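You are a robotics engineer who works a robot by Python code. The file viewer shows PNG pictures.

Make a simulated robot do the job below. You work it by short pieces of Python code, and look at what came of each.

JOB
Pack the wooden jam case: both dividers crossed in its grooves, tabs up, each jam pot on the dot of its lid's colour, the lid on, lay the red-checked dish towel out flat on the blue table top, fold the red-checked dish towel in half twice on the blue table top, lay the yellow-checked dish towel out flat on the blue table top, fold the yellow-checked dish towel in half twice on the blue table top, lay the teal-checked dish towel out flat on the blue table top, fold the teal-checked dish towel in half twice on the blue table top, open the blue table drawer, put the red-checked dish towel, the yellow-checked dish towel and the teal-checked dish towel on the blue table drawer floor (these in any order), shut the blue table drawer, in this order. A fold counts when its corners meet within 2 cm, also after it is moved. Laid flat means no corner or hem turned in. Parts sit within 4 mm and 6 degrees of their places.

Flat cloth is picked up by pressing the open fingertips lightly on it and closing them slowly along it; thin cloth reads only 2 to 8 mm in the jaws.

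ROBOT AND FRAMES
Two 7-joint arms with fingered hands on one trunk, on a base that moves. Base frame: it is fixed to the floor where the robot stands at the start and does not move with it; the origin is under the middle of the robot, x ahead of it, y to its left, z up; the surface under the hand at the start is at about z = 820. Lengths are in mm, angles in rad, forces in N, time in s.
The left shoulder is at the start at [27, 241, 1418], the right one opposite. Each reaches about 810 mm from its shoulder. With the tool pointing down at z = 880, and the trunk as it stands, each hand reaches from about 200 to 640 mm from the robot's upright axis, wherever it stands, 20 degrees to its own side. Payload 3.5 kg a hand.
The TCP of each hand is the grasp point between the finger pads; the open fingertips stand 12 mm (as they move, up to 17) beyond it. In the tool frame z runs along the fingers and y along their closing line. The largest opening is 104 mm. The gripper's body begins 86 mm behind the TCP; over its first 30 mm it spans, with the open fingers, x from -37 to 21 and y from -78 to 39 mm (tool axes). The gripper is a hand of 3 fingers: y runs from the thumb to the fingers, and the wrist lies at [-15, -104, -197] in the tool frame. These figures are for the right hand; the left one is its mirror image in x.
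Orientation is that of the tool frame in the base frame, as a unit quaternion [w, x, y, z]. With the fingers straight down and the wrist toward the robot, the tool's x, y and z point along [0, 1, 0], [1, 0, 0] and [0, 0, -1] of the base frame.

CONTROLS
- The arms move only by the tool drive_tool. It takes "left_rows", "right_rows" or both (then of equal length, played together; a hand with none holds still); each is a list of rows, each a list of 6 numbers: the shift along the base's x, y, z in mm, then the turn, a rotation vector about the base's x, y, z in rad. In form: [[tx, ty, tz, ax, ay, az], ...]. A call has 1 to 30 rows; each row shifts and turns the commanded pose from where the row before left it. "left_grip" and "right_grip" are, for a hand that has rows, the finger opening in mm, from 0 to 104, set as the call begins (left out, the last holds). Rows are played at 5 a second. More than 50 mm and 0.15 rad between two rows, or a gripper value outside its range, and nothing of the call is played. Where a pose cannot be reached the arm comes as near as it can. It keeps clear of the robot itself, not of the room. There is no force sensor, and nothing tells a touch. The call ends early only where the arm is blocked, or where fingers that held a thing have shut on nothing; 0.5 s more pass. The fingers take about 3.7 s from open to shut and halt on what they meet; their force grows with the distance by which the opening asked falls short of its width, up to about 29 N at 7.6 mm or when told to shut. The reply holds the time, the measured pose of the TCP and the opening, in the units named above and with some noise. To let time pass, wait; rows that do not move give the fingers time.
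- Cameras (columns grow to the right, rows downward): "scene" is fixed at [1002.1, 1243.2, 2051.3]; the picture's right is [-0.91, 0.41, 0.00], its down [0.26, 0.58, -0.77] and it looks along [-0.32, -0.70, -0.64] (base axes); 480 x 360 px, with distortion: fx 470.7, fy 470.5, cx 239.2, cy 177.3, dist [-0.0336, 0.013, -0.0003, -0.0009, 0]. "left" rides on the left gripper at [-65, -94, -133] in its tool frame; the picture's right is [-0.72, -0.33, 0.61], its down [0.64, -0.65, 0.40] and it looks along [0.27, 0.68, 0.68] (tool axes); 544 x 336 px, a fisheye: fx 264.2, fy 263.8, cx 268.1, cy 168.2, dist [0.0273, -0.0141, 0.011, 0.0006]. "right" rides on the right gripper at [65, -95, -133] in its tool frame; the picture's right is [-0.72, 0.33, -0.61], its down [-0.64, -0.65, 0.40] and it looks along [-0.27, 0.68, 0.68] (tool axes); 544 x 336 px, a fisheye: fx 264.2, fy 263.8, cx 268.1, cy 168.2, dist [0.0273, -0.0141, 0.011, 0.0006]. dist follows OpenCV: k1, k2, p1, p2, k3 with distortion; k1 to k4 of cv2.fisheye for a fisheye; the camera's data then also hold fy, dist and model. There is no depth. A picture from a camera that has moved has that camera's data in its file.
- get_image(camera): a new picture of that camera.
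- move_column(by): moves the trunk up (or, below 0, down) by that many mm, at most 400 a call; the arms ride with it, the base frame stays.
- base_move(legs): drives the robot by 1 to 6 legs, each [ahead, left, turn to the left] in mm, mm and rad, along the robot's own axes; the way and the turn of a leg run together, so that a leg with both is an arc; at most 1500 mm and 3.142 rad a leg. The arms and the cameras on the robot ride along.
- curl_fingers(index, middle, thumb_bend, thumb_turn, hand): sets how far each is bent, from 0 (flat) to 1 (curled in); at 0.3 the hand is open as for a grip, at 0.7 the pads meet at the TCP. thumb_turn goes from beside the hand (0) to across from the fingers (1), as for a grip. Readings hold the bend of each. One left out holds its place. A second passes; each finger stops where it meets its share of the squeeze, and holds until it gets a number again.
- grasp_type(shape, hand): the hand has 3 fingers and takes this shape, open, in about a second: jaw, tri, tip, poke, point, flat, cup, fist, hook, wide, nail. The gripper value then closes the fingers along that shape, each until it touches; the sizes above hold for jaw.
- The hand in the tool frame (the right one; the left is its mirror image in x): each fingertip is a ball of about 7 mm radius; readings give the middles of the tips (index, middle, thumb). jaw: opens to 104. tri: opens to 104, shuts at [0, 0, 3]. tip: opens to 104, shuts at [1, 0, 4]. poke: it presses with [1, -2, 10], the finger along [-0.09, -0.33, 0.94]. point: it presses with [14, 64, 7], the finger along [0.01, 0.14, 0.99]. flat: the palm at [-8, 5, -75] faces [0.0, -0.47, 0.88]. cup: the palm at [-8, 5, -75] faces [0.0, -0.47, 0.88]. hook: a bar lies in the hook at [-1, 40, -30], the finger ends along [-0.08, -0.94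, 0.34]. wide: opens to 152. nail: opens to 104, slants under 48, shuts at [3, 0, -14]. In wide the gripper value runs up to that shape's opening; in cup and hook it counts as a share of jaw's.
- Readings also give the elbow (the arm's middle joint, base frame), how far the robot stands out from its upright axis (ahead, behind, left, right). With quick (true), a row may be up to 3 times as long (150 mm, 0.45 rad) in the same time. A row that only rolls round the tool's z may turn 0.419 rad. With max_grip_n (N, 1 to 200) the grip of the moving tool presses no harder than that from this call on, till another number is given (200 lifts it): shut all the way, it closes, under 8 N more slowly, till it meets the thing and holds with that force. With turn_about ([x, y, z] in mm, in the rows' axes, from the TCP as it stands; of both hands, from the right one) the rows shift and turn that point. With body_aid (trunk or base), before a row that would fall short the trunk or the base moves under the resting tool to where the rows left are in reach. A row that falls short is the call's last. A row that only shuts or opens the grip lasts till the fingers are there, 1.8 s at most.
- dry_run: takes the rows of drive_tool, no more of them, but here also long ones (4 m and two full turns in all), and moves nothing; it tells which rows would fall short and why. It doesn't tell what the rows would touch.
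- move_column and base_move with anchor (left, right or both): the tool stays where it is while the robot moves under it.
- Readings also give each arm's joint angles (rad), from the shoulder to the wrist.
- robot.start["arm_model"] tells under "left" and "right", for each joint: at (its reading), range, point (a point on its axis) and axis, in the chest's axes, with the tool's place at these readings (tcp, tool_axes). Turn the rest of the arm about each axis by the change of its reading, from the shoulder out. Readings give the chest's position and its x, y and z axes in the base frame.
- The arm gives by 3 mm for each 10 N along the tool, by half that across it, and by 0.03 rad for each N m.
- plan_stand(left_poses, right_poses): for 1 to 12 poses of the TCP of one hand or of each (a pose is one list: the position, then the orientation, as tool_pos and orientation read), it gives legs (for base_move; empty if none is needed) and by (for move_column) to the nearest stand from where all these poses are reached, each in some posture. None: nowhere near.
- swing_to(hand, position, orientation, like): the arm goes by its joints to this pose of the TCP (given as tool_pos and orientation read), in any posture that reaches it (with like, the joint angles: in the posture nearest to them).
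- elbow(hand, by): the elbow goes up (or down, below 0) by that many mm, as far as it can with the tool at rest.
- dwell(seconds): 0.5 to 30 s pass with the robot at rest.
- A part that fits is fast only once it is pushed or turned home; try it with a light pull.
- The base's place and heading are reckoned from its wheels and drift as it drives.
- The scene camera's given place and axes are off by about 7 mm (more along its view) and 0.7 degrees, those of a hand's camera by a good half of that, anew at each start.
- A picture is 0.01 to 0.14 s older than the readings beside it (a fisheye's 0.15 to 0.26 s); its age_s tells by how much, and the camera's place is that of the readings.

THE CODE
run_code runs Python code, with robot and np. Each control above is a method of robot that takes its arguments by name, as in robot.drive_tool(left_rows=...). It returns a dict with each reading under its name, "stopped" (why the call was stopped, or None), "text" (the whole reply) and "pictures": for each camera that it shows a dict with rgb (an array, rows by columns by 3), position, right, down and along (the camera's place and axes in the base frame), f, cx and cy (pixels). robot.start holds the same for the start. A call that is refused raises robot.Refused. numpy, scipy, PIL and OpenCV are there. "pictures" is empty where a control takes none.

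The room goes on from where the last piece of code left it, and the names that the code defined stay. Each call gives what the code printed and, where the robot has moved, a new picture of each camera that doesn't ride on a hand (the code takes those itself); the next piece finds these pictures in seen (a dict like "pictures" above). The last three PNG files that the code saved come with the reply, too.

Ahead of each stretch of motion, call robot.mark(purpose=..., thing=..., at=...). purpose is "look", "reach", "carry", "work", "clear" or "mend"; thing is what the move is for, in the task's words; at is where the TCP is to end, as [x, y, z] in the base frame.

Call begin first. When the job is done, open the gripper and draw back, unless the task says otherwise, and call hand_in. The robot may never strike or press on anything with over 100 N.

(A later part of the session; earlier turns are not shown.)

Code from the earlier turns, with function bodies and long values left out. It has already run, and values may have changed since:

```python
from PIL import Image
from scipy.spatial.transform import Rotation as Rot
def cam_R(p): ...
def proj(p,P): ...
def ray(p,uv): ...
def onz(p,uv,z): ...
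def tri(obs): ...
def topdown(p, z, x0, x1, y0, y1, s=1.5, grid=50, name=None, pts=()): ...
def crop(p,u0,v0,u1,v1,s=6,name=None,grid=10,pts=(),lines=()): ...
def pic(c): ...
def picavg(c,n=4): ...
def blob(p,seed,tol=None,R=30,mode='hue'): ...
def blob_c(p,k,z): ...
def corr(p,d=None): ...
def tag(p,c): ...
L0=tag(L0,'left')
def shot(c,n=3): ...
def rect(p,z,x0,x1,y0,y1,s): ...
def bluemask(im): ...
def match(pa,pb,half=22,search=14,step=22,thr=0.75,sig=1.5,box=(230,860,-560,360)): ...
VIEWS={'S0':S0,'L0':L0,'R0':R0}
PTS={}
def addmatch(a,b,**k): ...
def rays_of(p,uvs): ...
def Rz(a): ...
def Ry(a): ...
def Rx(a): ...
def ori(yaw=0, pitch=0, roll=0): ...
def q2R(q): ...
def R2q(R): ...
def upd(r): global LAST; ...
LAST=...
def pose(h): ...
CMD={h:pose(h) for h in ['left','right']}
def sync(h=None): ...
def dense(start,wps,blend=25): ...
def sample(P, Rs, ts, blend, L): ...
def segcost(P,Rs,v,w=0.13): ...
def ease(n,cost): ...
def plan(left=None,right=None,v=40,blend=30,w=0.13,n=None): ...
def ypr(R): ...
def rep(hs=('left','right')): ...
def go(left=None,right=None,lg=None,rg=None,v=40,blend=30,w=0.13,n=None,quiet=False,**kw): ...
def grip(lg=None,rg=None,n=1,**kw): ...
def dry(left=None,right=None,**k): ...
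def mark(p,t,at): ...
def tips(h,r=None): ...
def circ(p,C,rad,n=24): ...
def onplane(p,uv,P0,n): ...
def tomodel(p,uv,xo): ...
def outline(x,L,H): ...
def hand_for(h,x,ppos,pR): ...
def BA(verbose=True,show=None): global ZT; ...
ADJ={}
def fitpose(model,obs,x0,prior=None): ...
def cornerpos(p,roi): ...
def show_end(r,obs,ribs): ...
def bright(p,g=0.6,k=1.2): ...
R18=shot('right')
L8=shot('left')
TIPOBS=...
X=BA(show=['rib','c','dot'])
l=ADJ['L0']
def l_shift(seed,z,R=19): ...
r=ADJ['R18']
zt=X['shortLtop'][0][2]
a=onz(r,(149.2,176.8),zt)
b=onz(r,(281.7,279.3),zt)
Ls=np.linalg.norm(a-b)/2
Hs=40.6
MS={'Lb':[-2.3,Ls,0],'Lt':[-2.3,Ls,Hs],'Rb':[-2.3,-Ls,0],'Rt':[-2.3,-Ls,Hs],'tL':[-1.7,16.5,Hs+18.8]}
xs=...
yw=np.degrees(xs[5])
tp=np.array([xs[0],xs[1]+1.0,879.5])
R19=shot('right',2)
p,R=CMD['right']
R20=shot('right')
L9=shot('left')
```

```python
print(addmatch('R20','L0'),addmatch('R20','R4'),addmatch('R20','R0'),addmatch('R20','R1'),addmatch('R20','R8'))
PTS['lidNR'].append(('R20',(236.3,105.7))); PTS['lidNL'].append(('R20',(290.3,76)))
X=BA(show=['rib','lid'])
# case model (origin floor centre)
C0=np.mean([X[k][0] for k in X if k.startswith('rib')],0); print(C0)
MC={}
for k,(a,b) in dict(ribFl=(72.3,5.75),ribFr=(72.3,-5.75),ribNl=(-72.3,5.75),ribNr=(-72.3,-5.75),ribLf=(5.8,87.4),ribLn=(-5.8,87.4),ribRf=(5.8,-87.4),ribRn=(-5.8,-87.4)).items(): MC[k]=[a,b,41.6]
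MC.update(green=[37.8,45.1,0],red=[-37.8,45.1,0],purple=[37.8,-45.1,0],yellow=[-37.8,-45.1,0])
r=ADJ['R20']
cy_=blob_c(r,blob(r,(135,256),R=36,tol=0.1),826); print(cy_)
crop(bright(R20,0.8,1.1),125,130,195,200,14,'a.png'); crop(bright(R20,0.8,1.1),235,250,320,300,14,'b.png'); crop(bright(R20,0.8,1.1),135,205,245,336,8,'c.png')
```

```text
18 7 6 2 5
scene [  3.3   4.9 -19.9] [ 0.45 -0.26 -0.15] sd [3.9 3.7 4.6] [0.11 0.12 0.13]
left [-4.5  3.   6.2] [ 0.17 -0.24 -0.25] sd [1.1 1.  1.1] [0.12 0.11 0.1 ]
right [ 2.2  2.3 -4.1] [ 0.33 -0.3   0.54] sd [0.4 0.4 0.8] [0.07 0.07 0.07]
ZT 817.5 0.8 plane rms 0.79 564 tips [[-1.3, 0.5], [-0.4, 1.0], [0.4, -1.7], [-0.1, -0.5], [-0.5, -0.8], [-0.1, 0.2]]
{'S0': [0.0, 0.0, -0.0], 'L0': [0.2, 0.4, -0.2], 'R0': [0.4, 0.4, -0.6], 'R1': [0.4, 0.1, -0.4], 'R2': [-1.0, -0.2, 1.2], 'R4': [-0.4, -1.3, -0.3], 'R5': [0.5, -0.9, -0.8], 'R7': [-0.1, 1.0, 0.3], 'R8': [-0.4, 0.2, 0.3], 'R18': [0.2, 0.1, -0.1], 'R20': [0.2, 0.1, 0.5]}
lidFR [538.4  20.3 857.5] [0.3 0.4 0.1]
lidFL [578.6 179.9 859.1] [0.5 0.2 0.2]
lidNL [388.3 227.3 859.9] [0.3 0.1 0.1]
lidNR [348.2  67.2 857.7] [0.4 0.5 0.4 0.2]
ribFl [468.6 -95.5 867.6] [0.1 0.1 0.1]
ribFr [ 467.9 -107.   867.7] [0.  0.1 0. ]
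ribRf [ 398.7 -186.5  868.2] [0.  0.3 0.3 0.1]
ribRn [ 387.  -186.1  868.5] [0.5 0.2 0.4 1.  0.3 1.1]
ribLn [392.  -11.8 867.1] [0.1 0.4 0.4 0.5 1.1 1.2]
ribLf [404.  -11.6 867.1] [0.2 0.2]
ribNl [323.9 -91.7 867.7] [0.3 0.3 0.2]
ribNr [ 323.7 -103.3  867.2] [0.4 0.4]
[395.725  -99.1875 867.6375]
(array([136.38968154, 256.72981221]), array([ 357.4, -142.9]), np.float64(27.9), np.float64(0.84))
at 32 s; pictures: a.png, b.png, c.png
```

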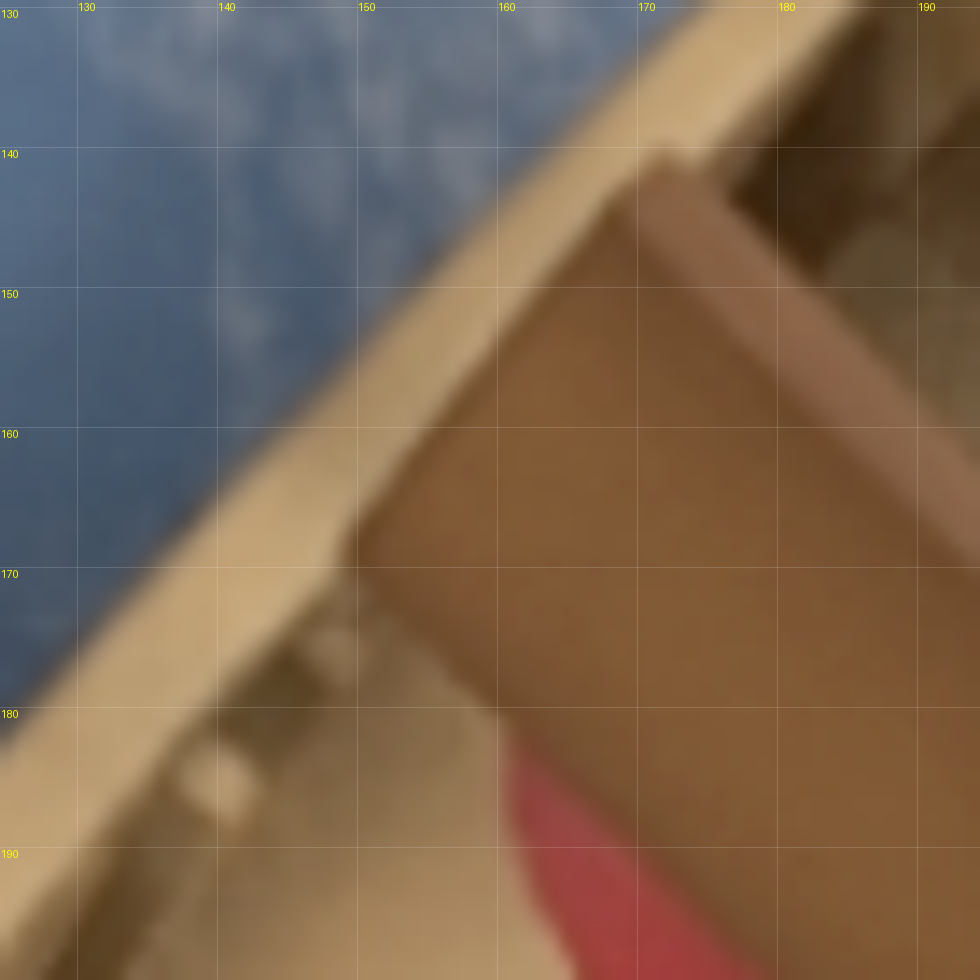

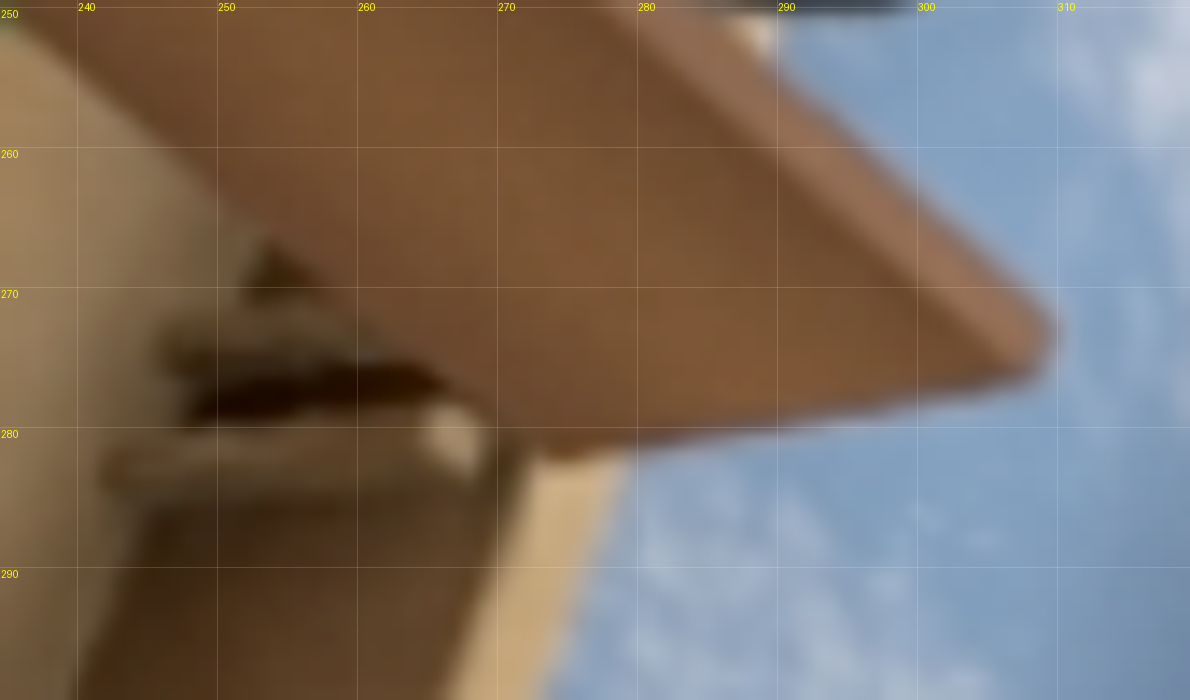

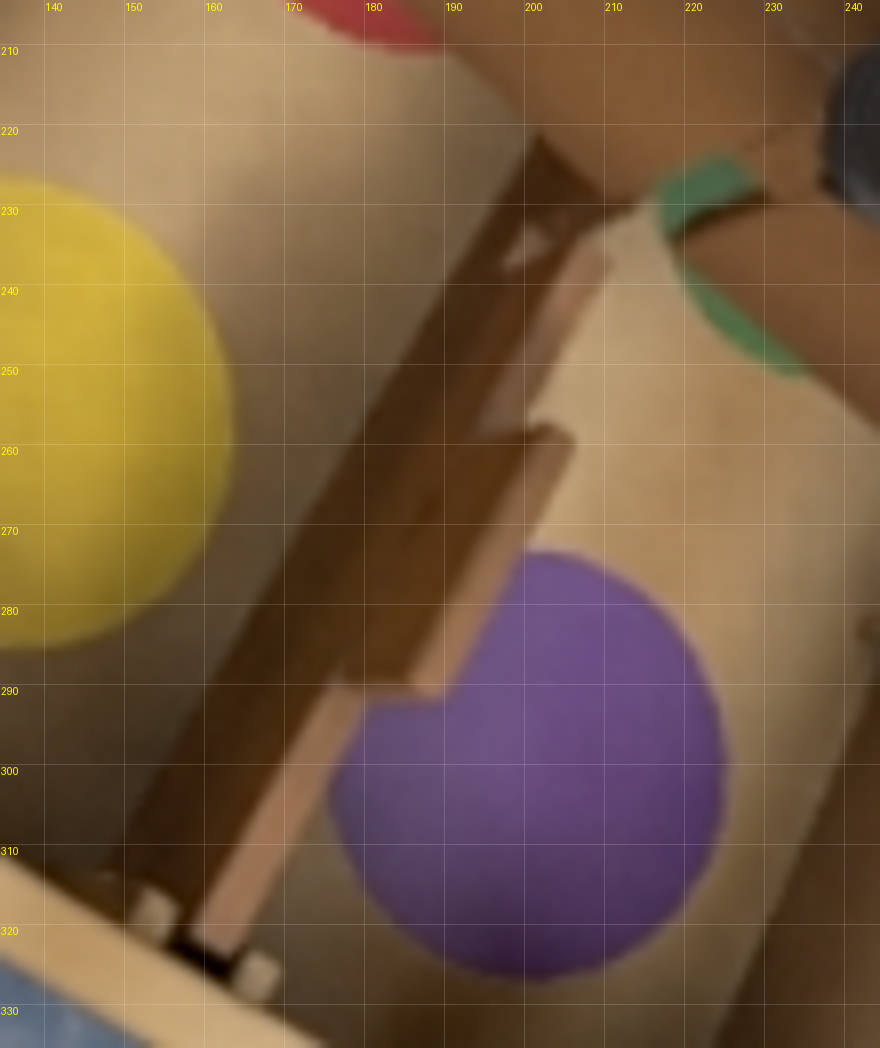

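```python
r=ADJ['R20']; l=dict(ADJ['L0']); l['rgb']=L9['rgb']
oc=[(r,'ribNr',(140.2,185.3)),(r,'ribNl',(148.3,176.2)),(r,'ribFr',(266.8,280.8)),(r,'ribLn',(243.7,165)),(r,'ribLf',(251.3,171.5)),(r,'ribRn',(153.6,318.8)),(r,'ribRf',(166.3,326.5)),(r,'yellow',(136.4,256.4))]
xc=fitpose(MC,oc,[397,-98,826,0,0,-0.026],prior=[10,10,3,0.004,0.004,0.1])
ol=[(l,'ribFl',(466.3,124.6)),(l,'ribFr',(470.9,120.6)),(l,'ribRf',(529,114.9)),(l,'ribRn',(534.1,119.1)),(l,'ribLn',(464.4,189.3)),(l,'ribNl',(529.3,186))]
xcl=fitpose(MC,ol,[397,-98,826,0,0,-0.026],prior=[10,10,0.5,0.001,0.001,0.1])
MS['slotR']=[-2.3,-4,0]; MS['Rtf']=[2.3,-Ls,Hs]; MS['Ltf']=[2.3,Ls,Hs]; MS['Lbf']=[2.3,Ls,0]
od=[(r,'Lb',(148.3,169.3)),(r,'Lt',(168.3,143.7)),(r,'Rb',(274,282.7)),(r,'Rt',(308,277)),(r,'tL',(244,193)),(r,'slotR',(218.3,235.3))]
xd=fitpose(MS,od,[397,-98,880,0,0,1.545]); 
xd2=fitpose(MS,od+[(l,'Lbf',(533,182.5)),(l,'Ltf',(539.5,171)),(l,'Rtf',(469.3,102))],[397,-98,880,0,0,1.545])
for x in (xd,xd2):
    R_=Rot.from_rotvec(x[3:]).as_matrix(); print('ends',(x[:3]+R_@[0,Ls,0]).round(1),(x[:3]+R_@[0,-Ls,0]).round(1),'up',R_[:,2].round(3))
for x in (xc,xcl):
    R_=Rot.from_rotvec(x[3:]).as_matrix(); print('grooves',(x[:3]+R_@[-73.35,0,41.6]).round(1),(x[:3]+R_@[73.35,0,41.6]).round(1))
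print('walls',[onz(r,q,874).round(1) for q in [(125,196.5),(146,174.5),(180,137),(272.3,282),(266.3,299)]])
print('long div',[onz(r,q,866.7).round(1) for q in [(205.5,233.5),(211.3,237),(158,321),(163,324.5)]])
```

```text
res [0.0, 0.2, -0.0, -0.1, 0.0, -0.2, -0.1, -0.0, 0.2, 0.5, -0.0, 0.2, 0.3, 0.1, -0.5, -0.6]
pos [395.8 -98.5 826.2] rot deg [ 0.06 -0.14 -1.72] sd [0.2 0.2 0.4 0.2 0.2 0.1]
res [0.3, 0.2, 0.1, 0.1, -0.2, -0.0, -0.0, 0.1, -0.3, -0.1, 0.1, -0.2]
pos [397.  -98.3 826.1] rot deg [-0.  -0.  -1.6] sd [0.3 0.4 0.5 0.1 0.1 0.2]
res [0.2, -0.3, -0.2, 0.0, 0.1, 0.2, -0.0, -0.3, 0.1, 0.1, -0.1, 0.3]
pos [ 394.  -100.4  883.5] rot deg [-1.25  3.4  83.69] sd [0.2 0.3 0.4 0.3 0.3 0.2]
res [0.1, -0.3, -0.2, 0.2, 0.2, -0.0, 0.2, -0.3, 0.5, 0.6, -0.0, 0.3, 0.8, 0.5, -0.3, 0.8, 0.5, 0.1]
pos [ 393.9 -100.6  884. ] rot deg [-0.88  3.46 83.96] sd [0.2 0.2 0.3 0.3 0.3 0.1]
ends [321.1 -92.3 885.1] [ 466.9 -108.5  882. ] up [0.027 0.051 0.998]
ends [321.  -92.9 885.9] [ 466.8 -108.3  882. ] up [0.031 0.047 0.998]
grooves [322.4 -96.3 867.6] [ 469.  -100.7  867.9]
grooves [323.7 -96.2 867.7] [ 470.3 -100.3  867.7]
walls [array([ 319.4, -120.5,  874. ]), array([321.5, -94.1, 874. ]), array([323.1, -41.7, 874. ]), array([ 470.1, -107.4,  874. ]), array([ 470. , -125.4,  874. ])]
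long div [array([ 392.4, -100.4,  866.7]), array([ 398.6, -100. ,  866.7]), array([ 391.3, -185.4,  866.7]), array([ 395.9, -185.9,  866.7])]
at 32 s; pictures: none, as the robot has not moved
```

```python
xx=(xd+xd2)/2
CMDs=CMD['right']; 
pm,Rm=pose('right')
Ro=Rot.from_rotvec(xx[3:]).as_matrix(); D=Rz(88.3)@Ro.T
tp=np.array([395.8,-98.5,878.5])+D@(CMDs[0]-xx[:3]); tR=D@CMDs[1]; print(tp,ypr(tR))
go(right=[(tp,tR)],n=3)
R21=shot('right'); L10=shot('left')
crop(bright(R21,0.8,1.1),125,130,195,200,14,'a.png'); crop(bright(R21,0.8,1.1),235,250,320,300,14,'b.png'); crop(bright(R21,0.8,1.1),135,150,275,336,7,'c.png')
```

```text
[396.28349633 -98.38209004 931.85335046] [93.   2.9 -1.6]
t 32.7 rows 3 stopped None
right [395.4 -97.6 931.5] [92.9  3.1 -1.5] w 0.0 err [-0.9  0.8 -0.4] [ 0.2  0.2 -0.1] q [0.62, 0.52, -1.03, 1.38, 1.43, -0.98, -1.19] elb [193.0, -370.0, 1200.0]
at 33 s; pictures: scene, a.png, b.png, c.png
```

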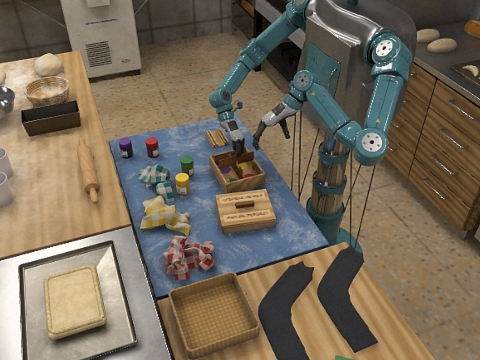

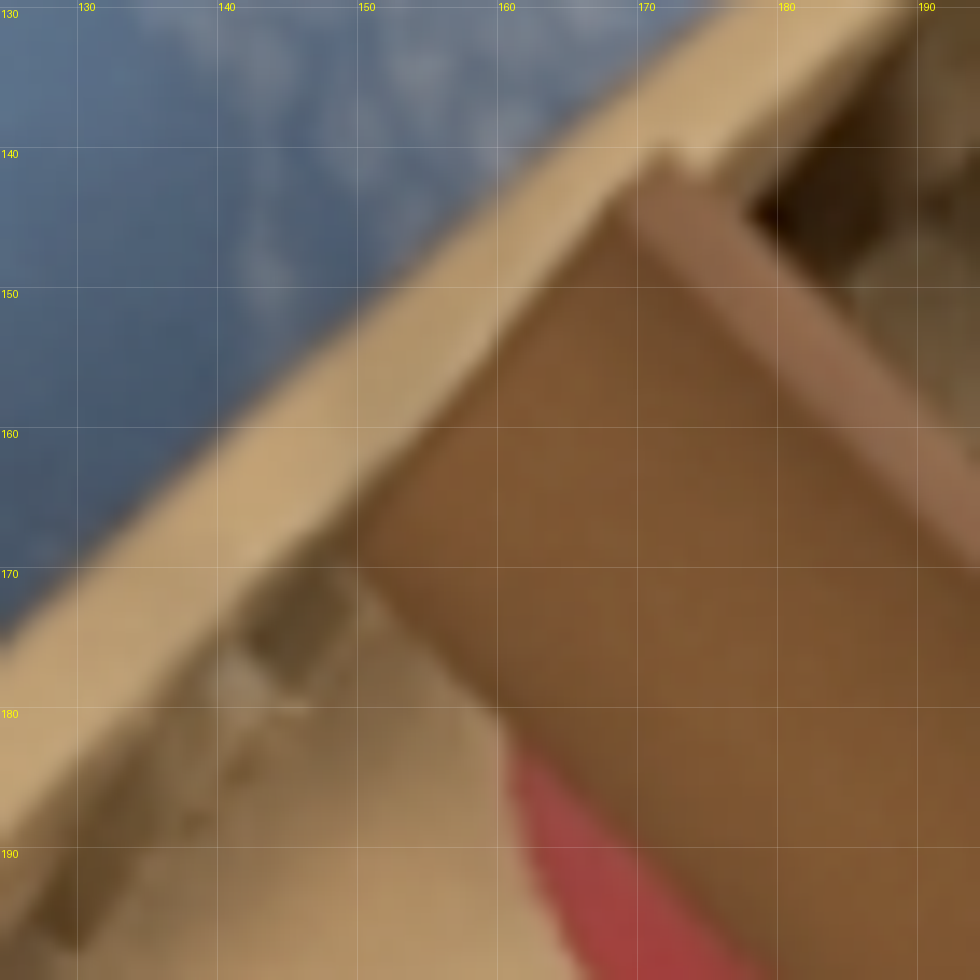

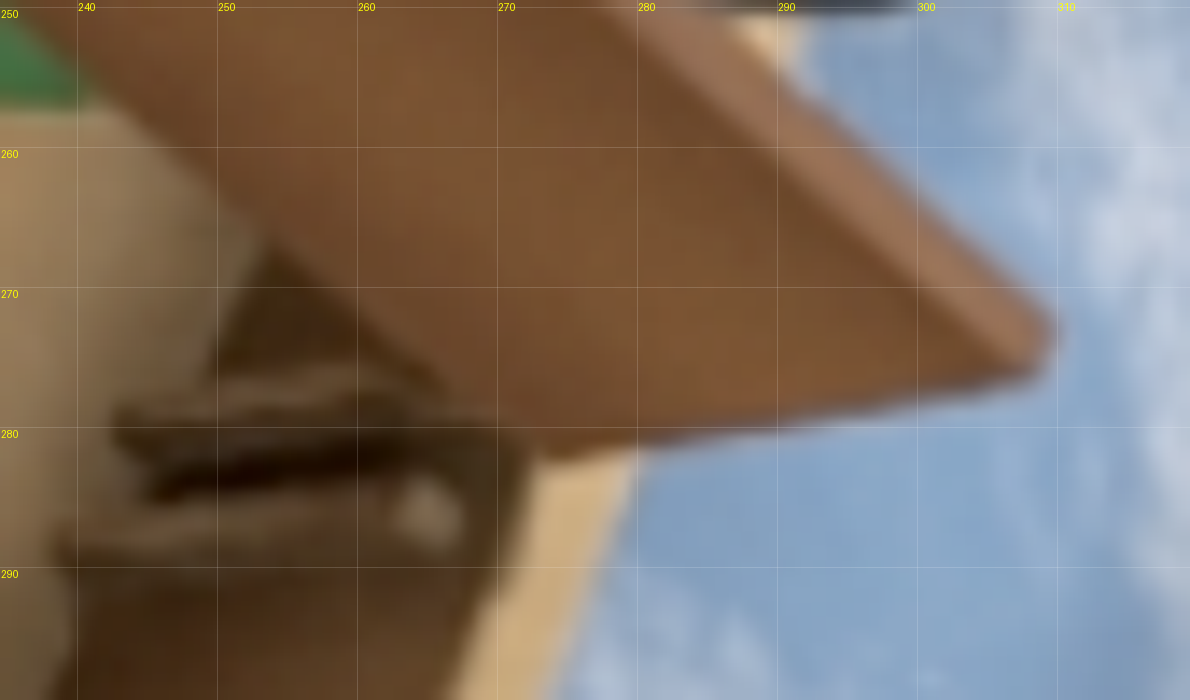

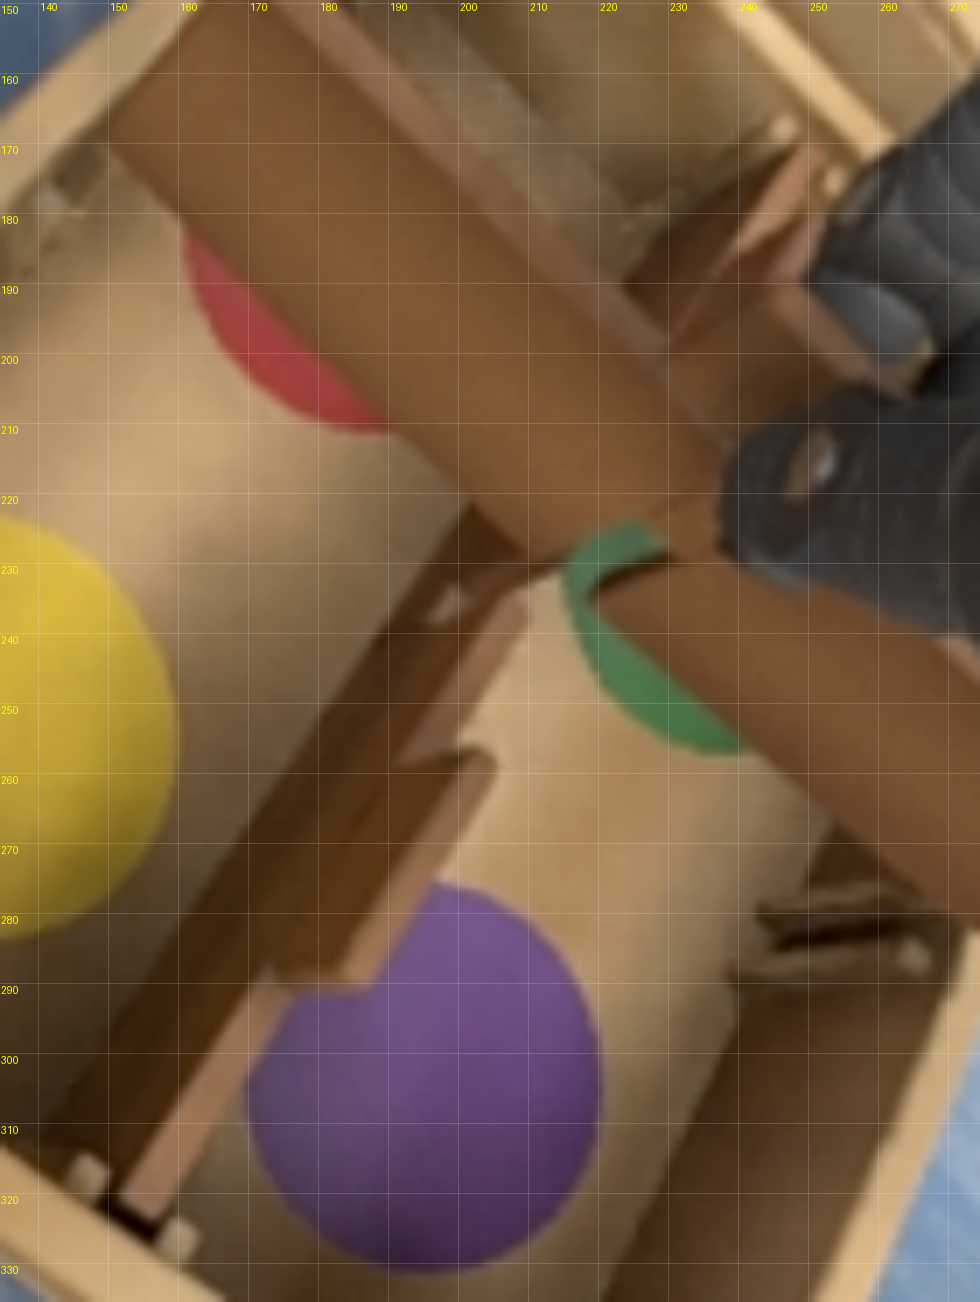

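```python
r=R21
oc=[(r,'ribNr',(141.5,178.5)),(r,'ribFr',(265,286.2)),(r,'ribLn',(246.4,167.8)),(r,'ribLf',(253.7,175.3)),(r,'ribRn',(146.9,317.5)),(r,'ribRf',(159.7,326.8))]
xc=fitpose(MC,oc,[397,-98,826,0,0,-0.026],prior=[10,10,3,0.004,0.004,0.1])
od=[(r,'Lb',(148.3,169.3)),(r,'Lt',(168.3,143.7)),(r,'Rb',(274,282.7)),(r,'Rt',(308,277)),(r,'tL',(244,193)),(r,'slotR',(218.3,235.3))]
xd=fitpose(MS,od,[397,-98,880,0,0,1.545])
def incase(P,xc): return (Rot.from_rotvec(xc[3:]).as_matrix().T@(np.array(P)-xc[:3])).round(1)
R_=Rot.from_rotvec(xd[3:]).as_matrix(); print('ends',incase(xd[:3]+R_@[0,Ls,0],xc),incase(xd[:3]+R_@[0,-Ls,0],xc),'top',incase(xd[:3]+R_@[0,0,40],xc))
print('walls',[incase(onz(r,q,xc[2]+47.8),xc) for q in [(125,189),(146,167.7),(185,134),(272.5,282),(266.5,299)]])
print('long',[incase(onz(r,q,xc[2]+40.7),xc) for q in [(205,234),(210.5,237.5),(151.3,320),(156.5,324)]])
crop(L10,440,100,544,215,10,'c.png')
```

```text
res [0.1, -0.2, 0.3, -0.3, -0.3, 0.2, -0.1, 0.3, -0.3, 0.2, 0.2, -0.1]
pos [394.3 -98.8 827.8] rot deg [ 0.17  0.05 -1.07] sd [0.2 0.3 0.4 0.2 0.2 0.1]
res [0.2, -0.3, -0.2, 0.0, 0.1, 0.2, -0.0, -0.3, 0.1, 0.1, -0.1, 0.3]
pos [394.6 -98.2 878.6] rot deg [-6.000e-02  1.200e-01  8.809e+01] sd [0.2 0.3 0.4 0.3 0.3 0.2]
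ends [-73.    1.8  50.8] [73.6 -0.3 50.8] top [ 0.3  1.  90.8]
walls [array([-75. , -25.5,  47.8]), array([-75.5,   0.5,  47.7]), array([-74.2,  55.1,  47.6]), array([73.7, -1.2, 47.9]), array([ 74.7, -19.1,  47.9])]
long [array([-2.9, -3. , 40.7]), array([ 2.8, -2.1, 40.7]), array([ -1.9, -86.8,  41. ]), array([  2.9, -87. ,  41. ])]
at 33 s; pictures: c.png
```

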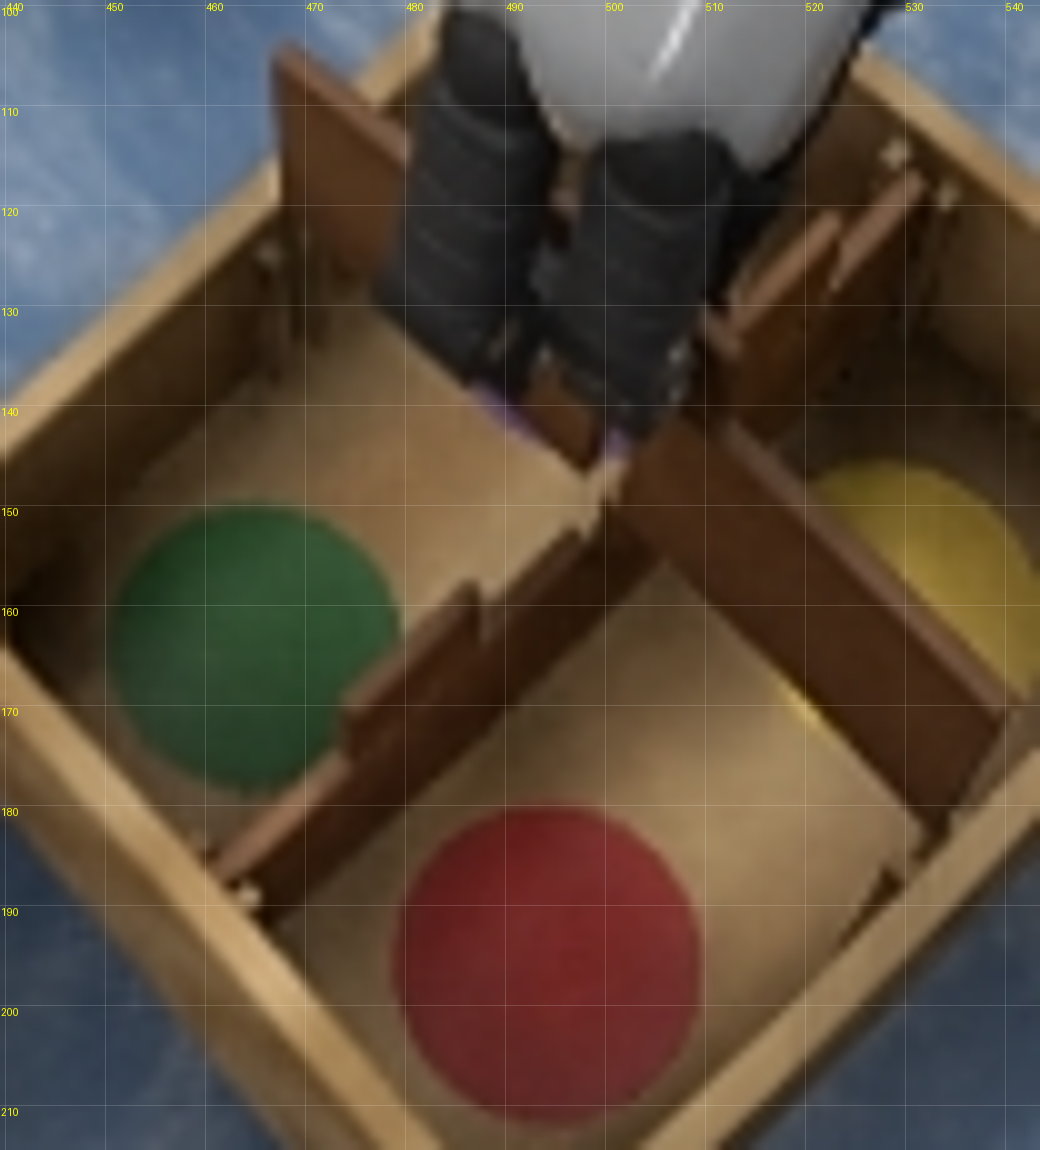

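```python
zb=xcl[2]+51.5
for n,uv,z in [('near bot (left face)',(532.4,182.7),zb),('near top',(539.3,171.7),zb+40.6),('far top',(466.8,105.3),zb+40.6),('slot far side bot',(498,146.7),zb)]:
    print(n,incase(onz(l,uv,z),xcl))
print('walls',[incase(onz(l,q,xcl[2]+47.8),xcl) for q in [(543,174.5),(520,197.5),(447,143.5),(467,120.5)]])
xc2=fitpose(MC,oc,[395.3,-98.5,826.2,0,0,-0.028],prior=[10,10,0.5,0.003,0.003,0.003])
print('ends',incase(xd[:3]+R_@[0,Ls,0],xc2),incase(xd[:3]+R_@[0,-Ls,0],xc2))
```

```text
near bot (left face) [-73.3   3.2  51.5]
near top [-73.9   3.2  92.1]
far top [73.3  1.8 92.1]
slot far side bot [ 3.8  1.5 51.5]
walls [array([-76.3, -20.6,  47.8]), array([-75.1,  32. ,  47.8]), array([68.9, 57.3, 47.8]), array([74.8,  1.8, 47.8])]
res [0.4, 0.0, 0.1, -0.1, -0.3, 0.5, -0.1, 0.6, -0.4, -0.2, 0.0, -0.4]
pos [394.5 -98.6 827.2] rot deg [ 0.14 -0.01 -1.21] sd [0.2 0.2 0.3 0.1 0.2 0.1]
ends [-73.2   1.4  51.4] [73.5 -0.3 51.3]
at 33 s; pictures: none, as the robot has not moved
```

```python
p,R=CMD['right']
mark('carry','short divider',p+[0,0,-51])
rows=[[-0.4,-0.35,0,0,0,float(np.radians(0.6))],[0,0,-1,0,0,0]]+[[0,0,-2.5,0,0,0]]*6
upd(robot.drive_tool(right_rows=rows)); CMD['right']=(p+[-0.4,-0.35,-16],Rz(0.6)@R); rep(['right'])
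R22=shot('right',2); L11=shot('left',2)
crop(bright(R22,0.8,1.1),110,120,350,320,6,'b.png'); crop(L11,440,100,544,215,8,'c.png')
```

```text
right [396.7 -96.6 924.2] [93.4  3.4 -2. ] w 0.0 err [0.8 2.1 8.3] [ 0.5 -0.4 -0.2] q [0.61, 0.5, -1.03, 1.33, 1.44, -0.98, -1.24] elb [194.0, -365.0, 1197.0]
at 35 s; pictures: scene, b.png, c.png
```

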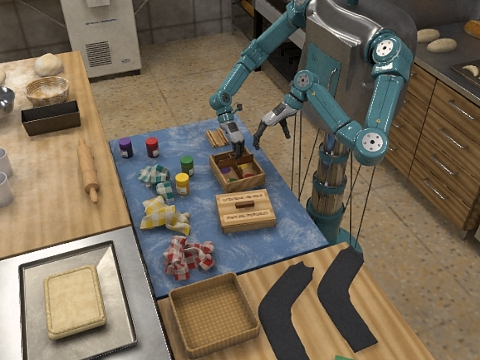

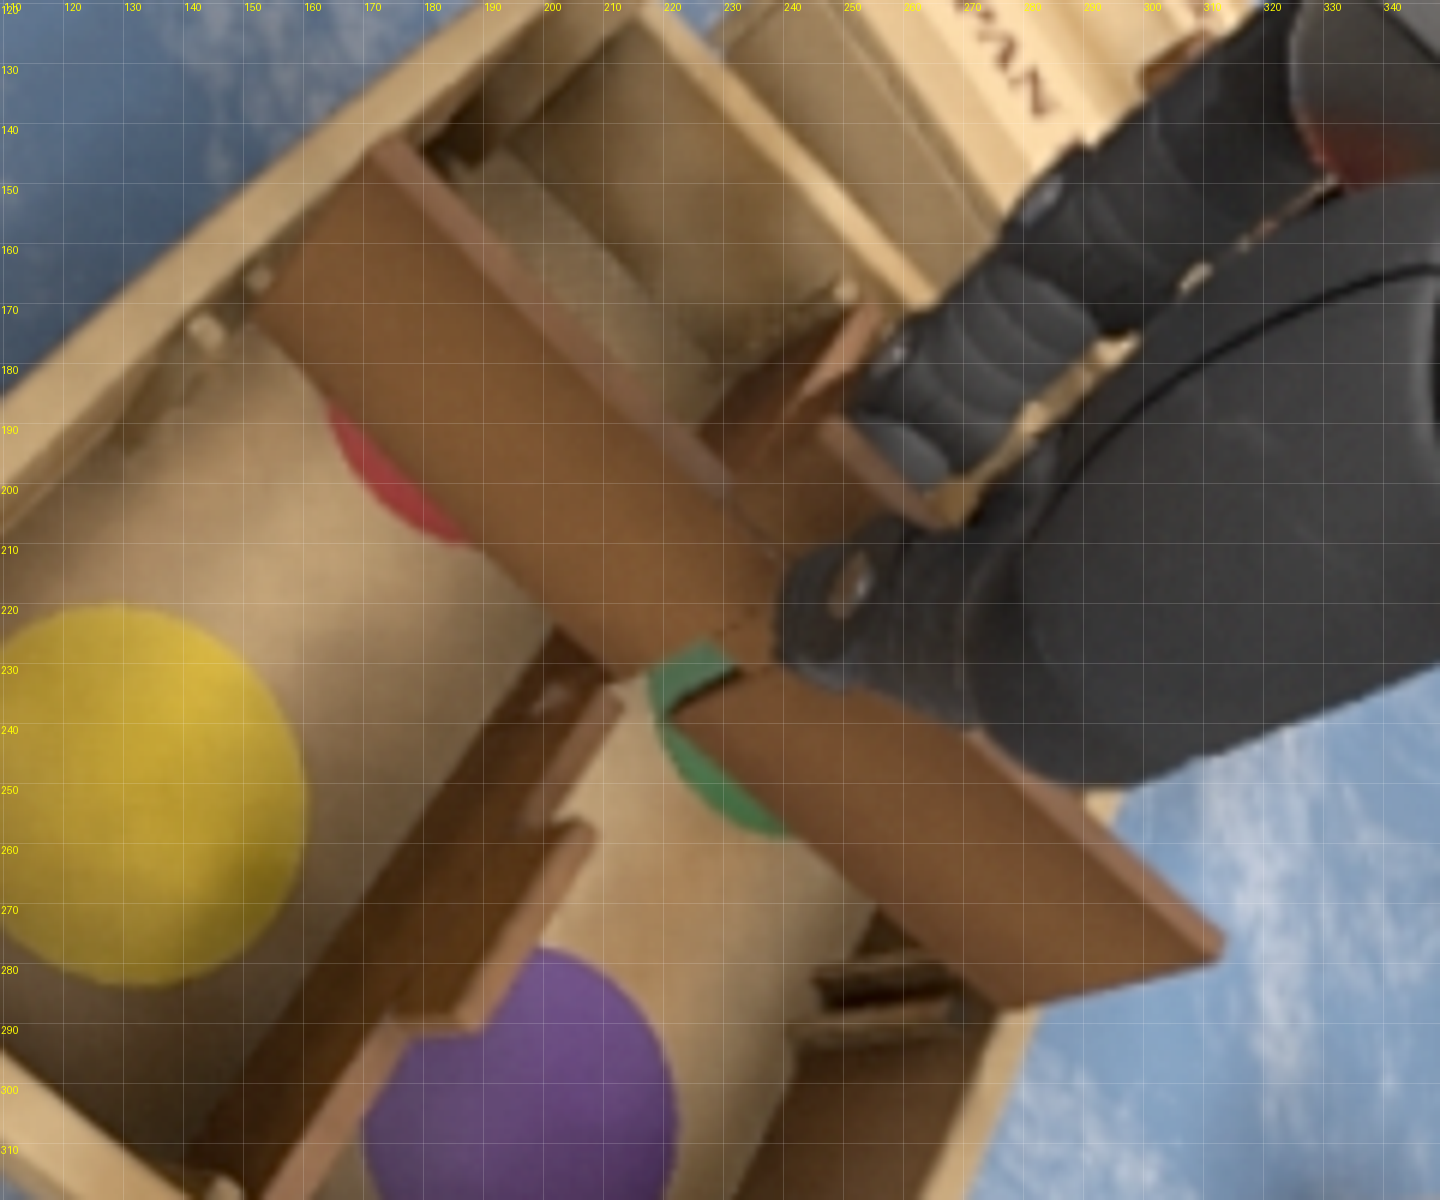

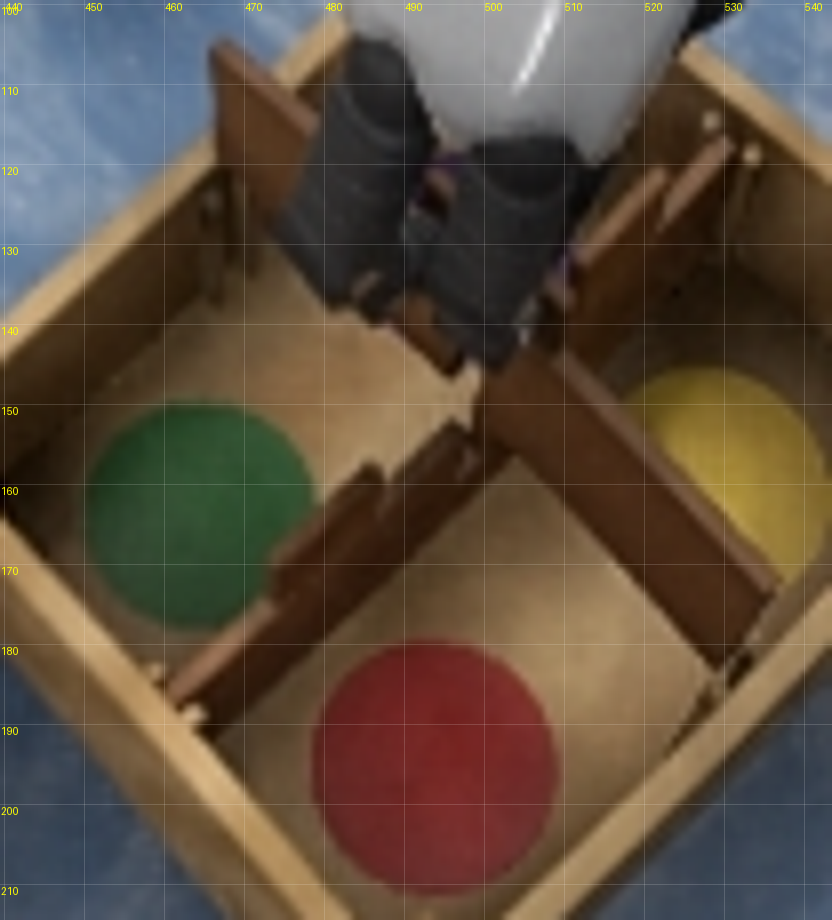

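```python
p,R=CMD['right']
mark('mend','short divider',p+[-1.5,0,15])
go(right=[(p+[0,0,12],R),(p+[-1.5,0,15.5],R)],n=3,blend=1)
R23=shot('right'); L12=shot('left')
crop(bright(R23,0.8,1.1),125,130,195,200,14,'a.png'); crop(bright(R23,0.8,1.1),235,250,320,300,14,'b.png'); crop(bright(R23,0.8,1.1),135,150,275,336,7,'c.png')
```

```text
t 35.7 rows 3 stopped None
right [394.  -98.3 930.4] [93.4  3.1 -1.5] w 0.0 err [-0.4  0.4 -1. ] [ 0.2  0.2 -0.2] q [0.61, 0.52, -1.03, 1.38, 1.44, -0.99, -1.2] elb [192.0, -370.0, 1199.0]
at 36 s; pictures: scene, a.png, b.png, c.png
```

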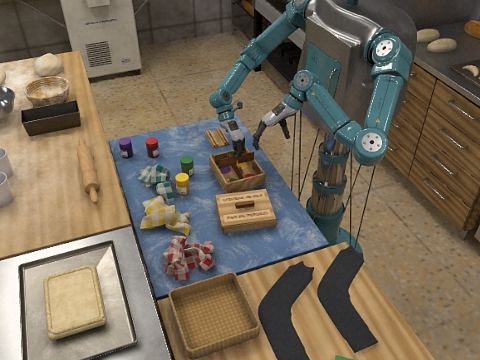

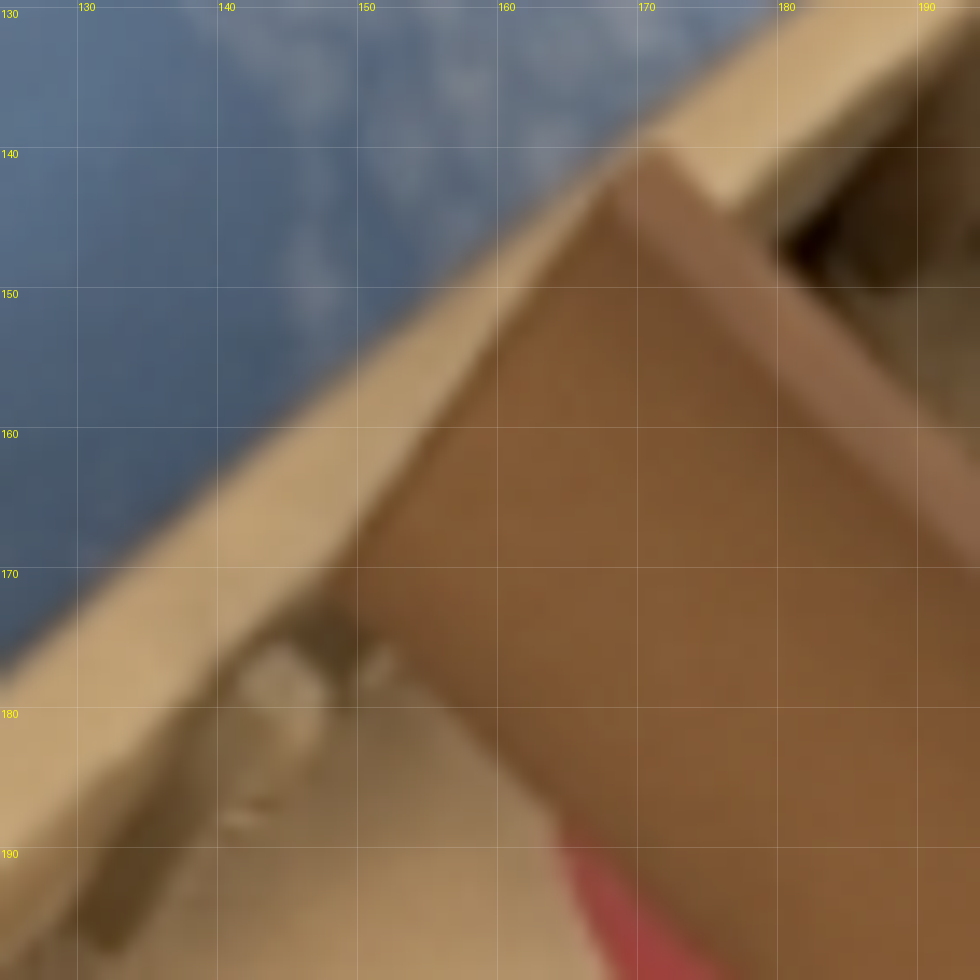

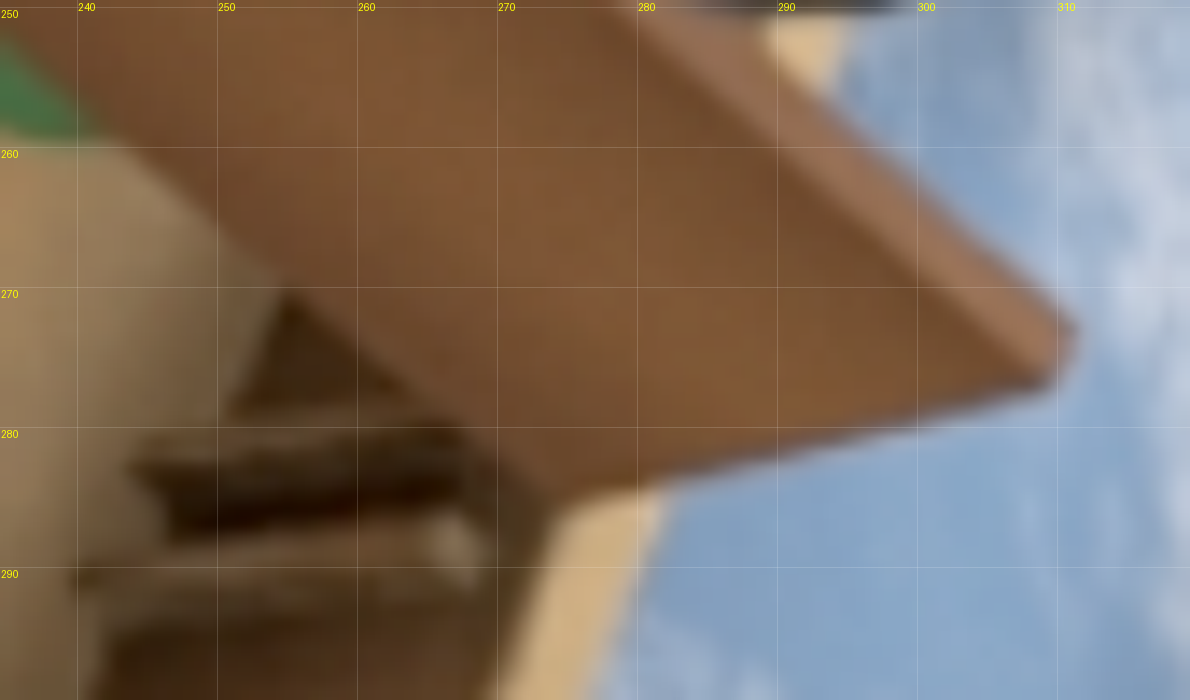

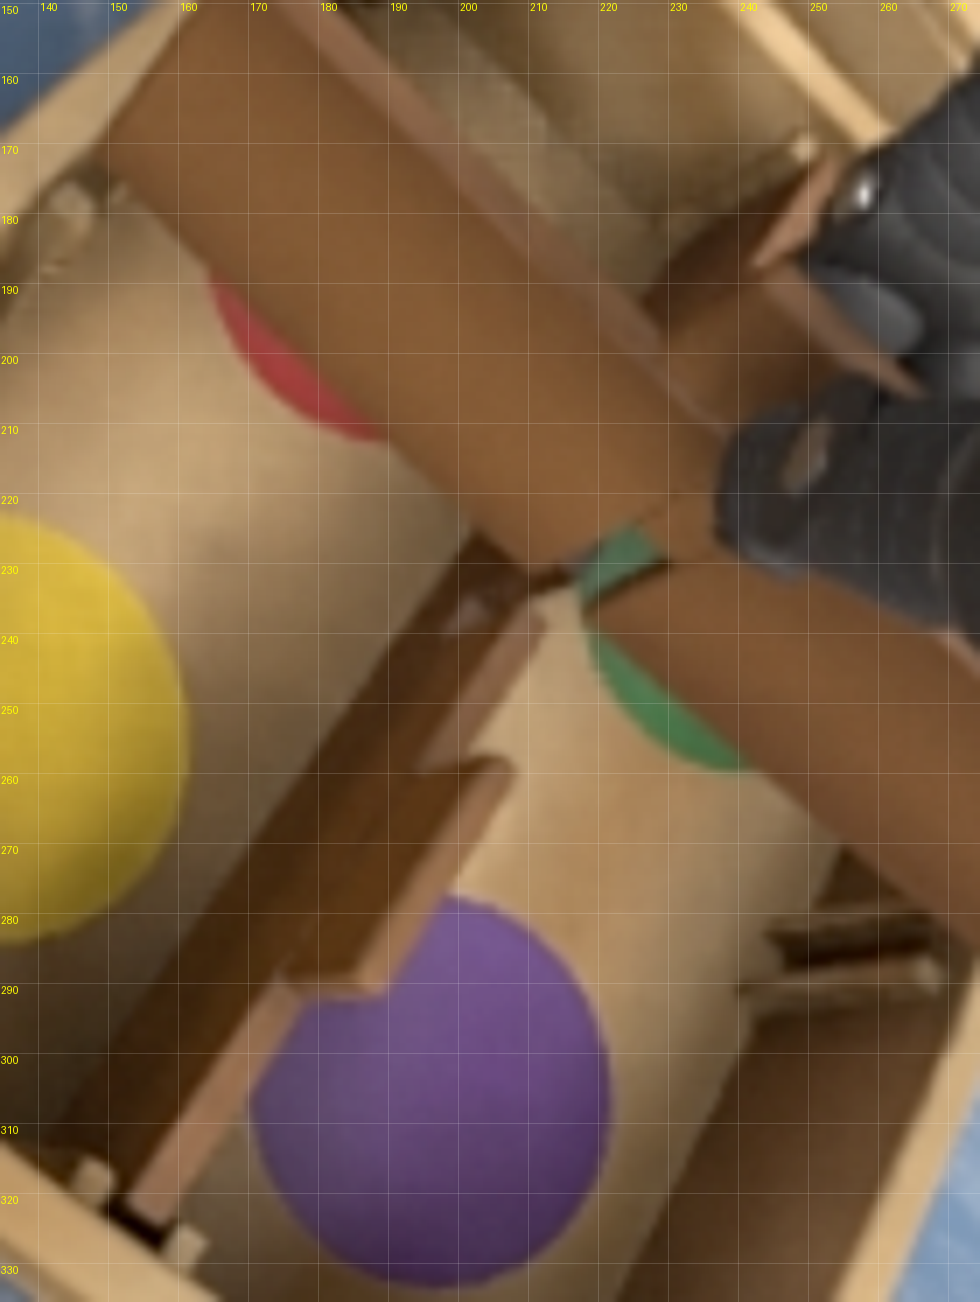

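```python
r=R23
oc=[(r,'ribNr',(144.7,178.5)),(r,'ribFr',(267,288.8)),(r,'ribLn',(249.4,170.7)),(r,'ribRn',(147.8,318.2)),(r,'ribRf',(160.6,327.6))]
xc=fitpose(MC,oc,[397,-98,826.5,0,0,-0.026],prior=[10,10,1,0.003,0.003,0.1])
od=[(r,'Lb',(146.8,171.3)),(r,'Lt',(167.8,143.2)),(r,'Rb',(274,285.7)),(r,'Rt',(309.3,277.6)),(r,'tL',(243.5,190.5)),(r,'slotR',(218,237.7))]
xd=fitpose(MS,od,[397,-98,880,0,0,1.545])
R_=Rot.from_rotvec(xd[3:]).as_matrix(); print('ends',incase(xd[:3]+R_@[0,Ls,0],xc),incase(xd[:3]+R_@[0,-Ls,0],xc),'top',incase(xd[:3]+R_@[0,0,40],xc))
print('walls',[incase(onz(r,q,xc[2]+47.8),xc) for q in [(125,190),(140,176.5),(185,137),(274,286.5),(269.3,299)]])
print('long',[incase(onz(r,q,xc[2]+40.7),xc) for q in [(207.5,235.5),(212.5,238.5),(152.5,320.5),(157.8,324.5)]])
crop(L12,455,100,544,200,11,'c.png')
```

```text
res [0.3, 0.3, -0.1, -0.1, -0.1, -0.1, -0.3, -0.0, 0.1, -0.0]
pos [395.3 -99.8 827.7] rot deg [-0.01  0.   -1.84] sd [0.2 0.2 0.4 0.2 0.2 0.1]
res [0.4, -0.4, -0.2, 0.0, 0.6, 0.3, -0.2, -0.5, 0.2, 0.3, -0.7, 0.2]
pos [ 393.5 -101.3  878. ] rot deg [-3.71  1.75 87.65] sd [0.2 0.3 0.4 0.3 0.3 0.2]
ends [-75.1  -1.1  48.6] [71.6 -2.2 52. ] top [-2.7  0.8 90.2]
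walls [array([-76.1, -28. ,  47.8]), array([-75.8, -10.9,  47.8]), array([-75.5,  50.3,  47.8]), array([74.3, -2.7, 47.8]), array([ 74.9, -16.1,  47.8])]
long [array([-3. , -2.9, 40.7]), array([ 2.2, -1.8, 40.7]), array([ -1.7, -86.5,  40.7]), array([  3.1, -86.6,  40.7])]
at 36 s; pictures: c.png
```

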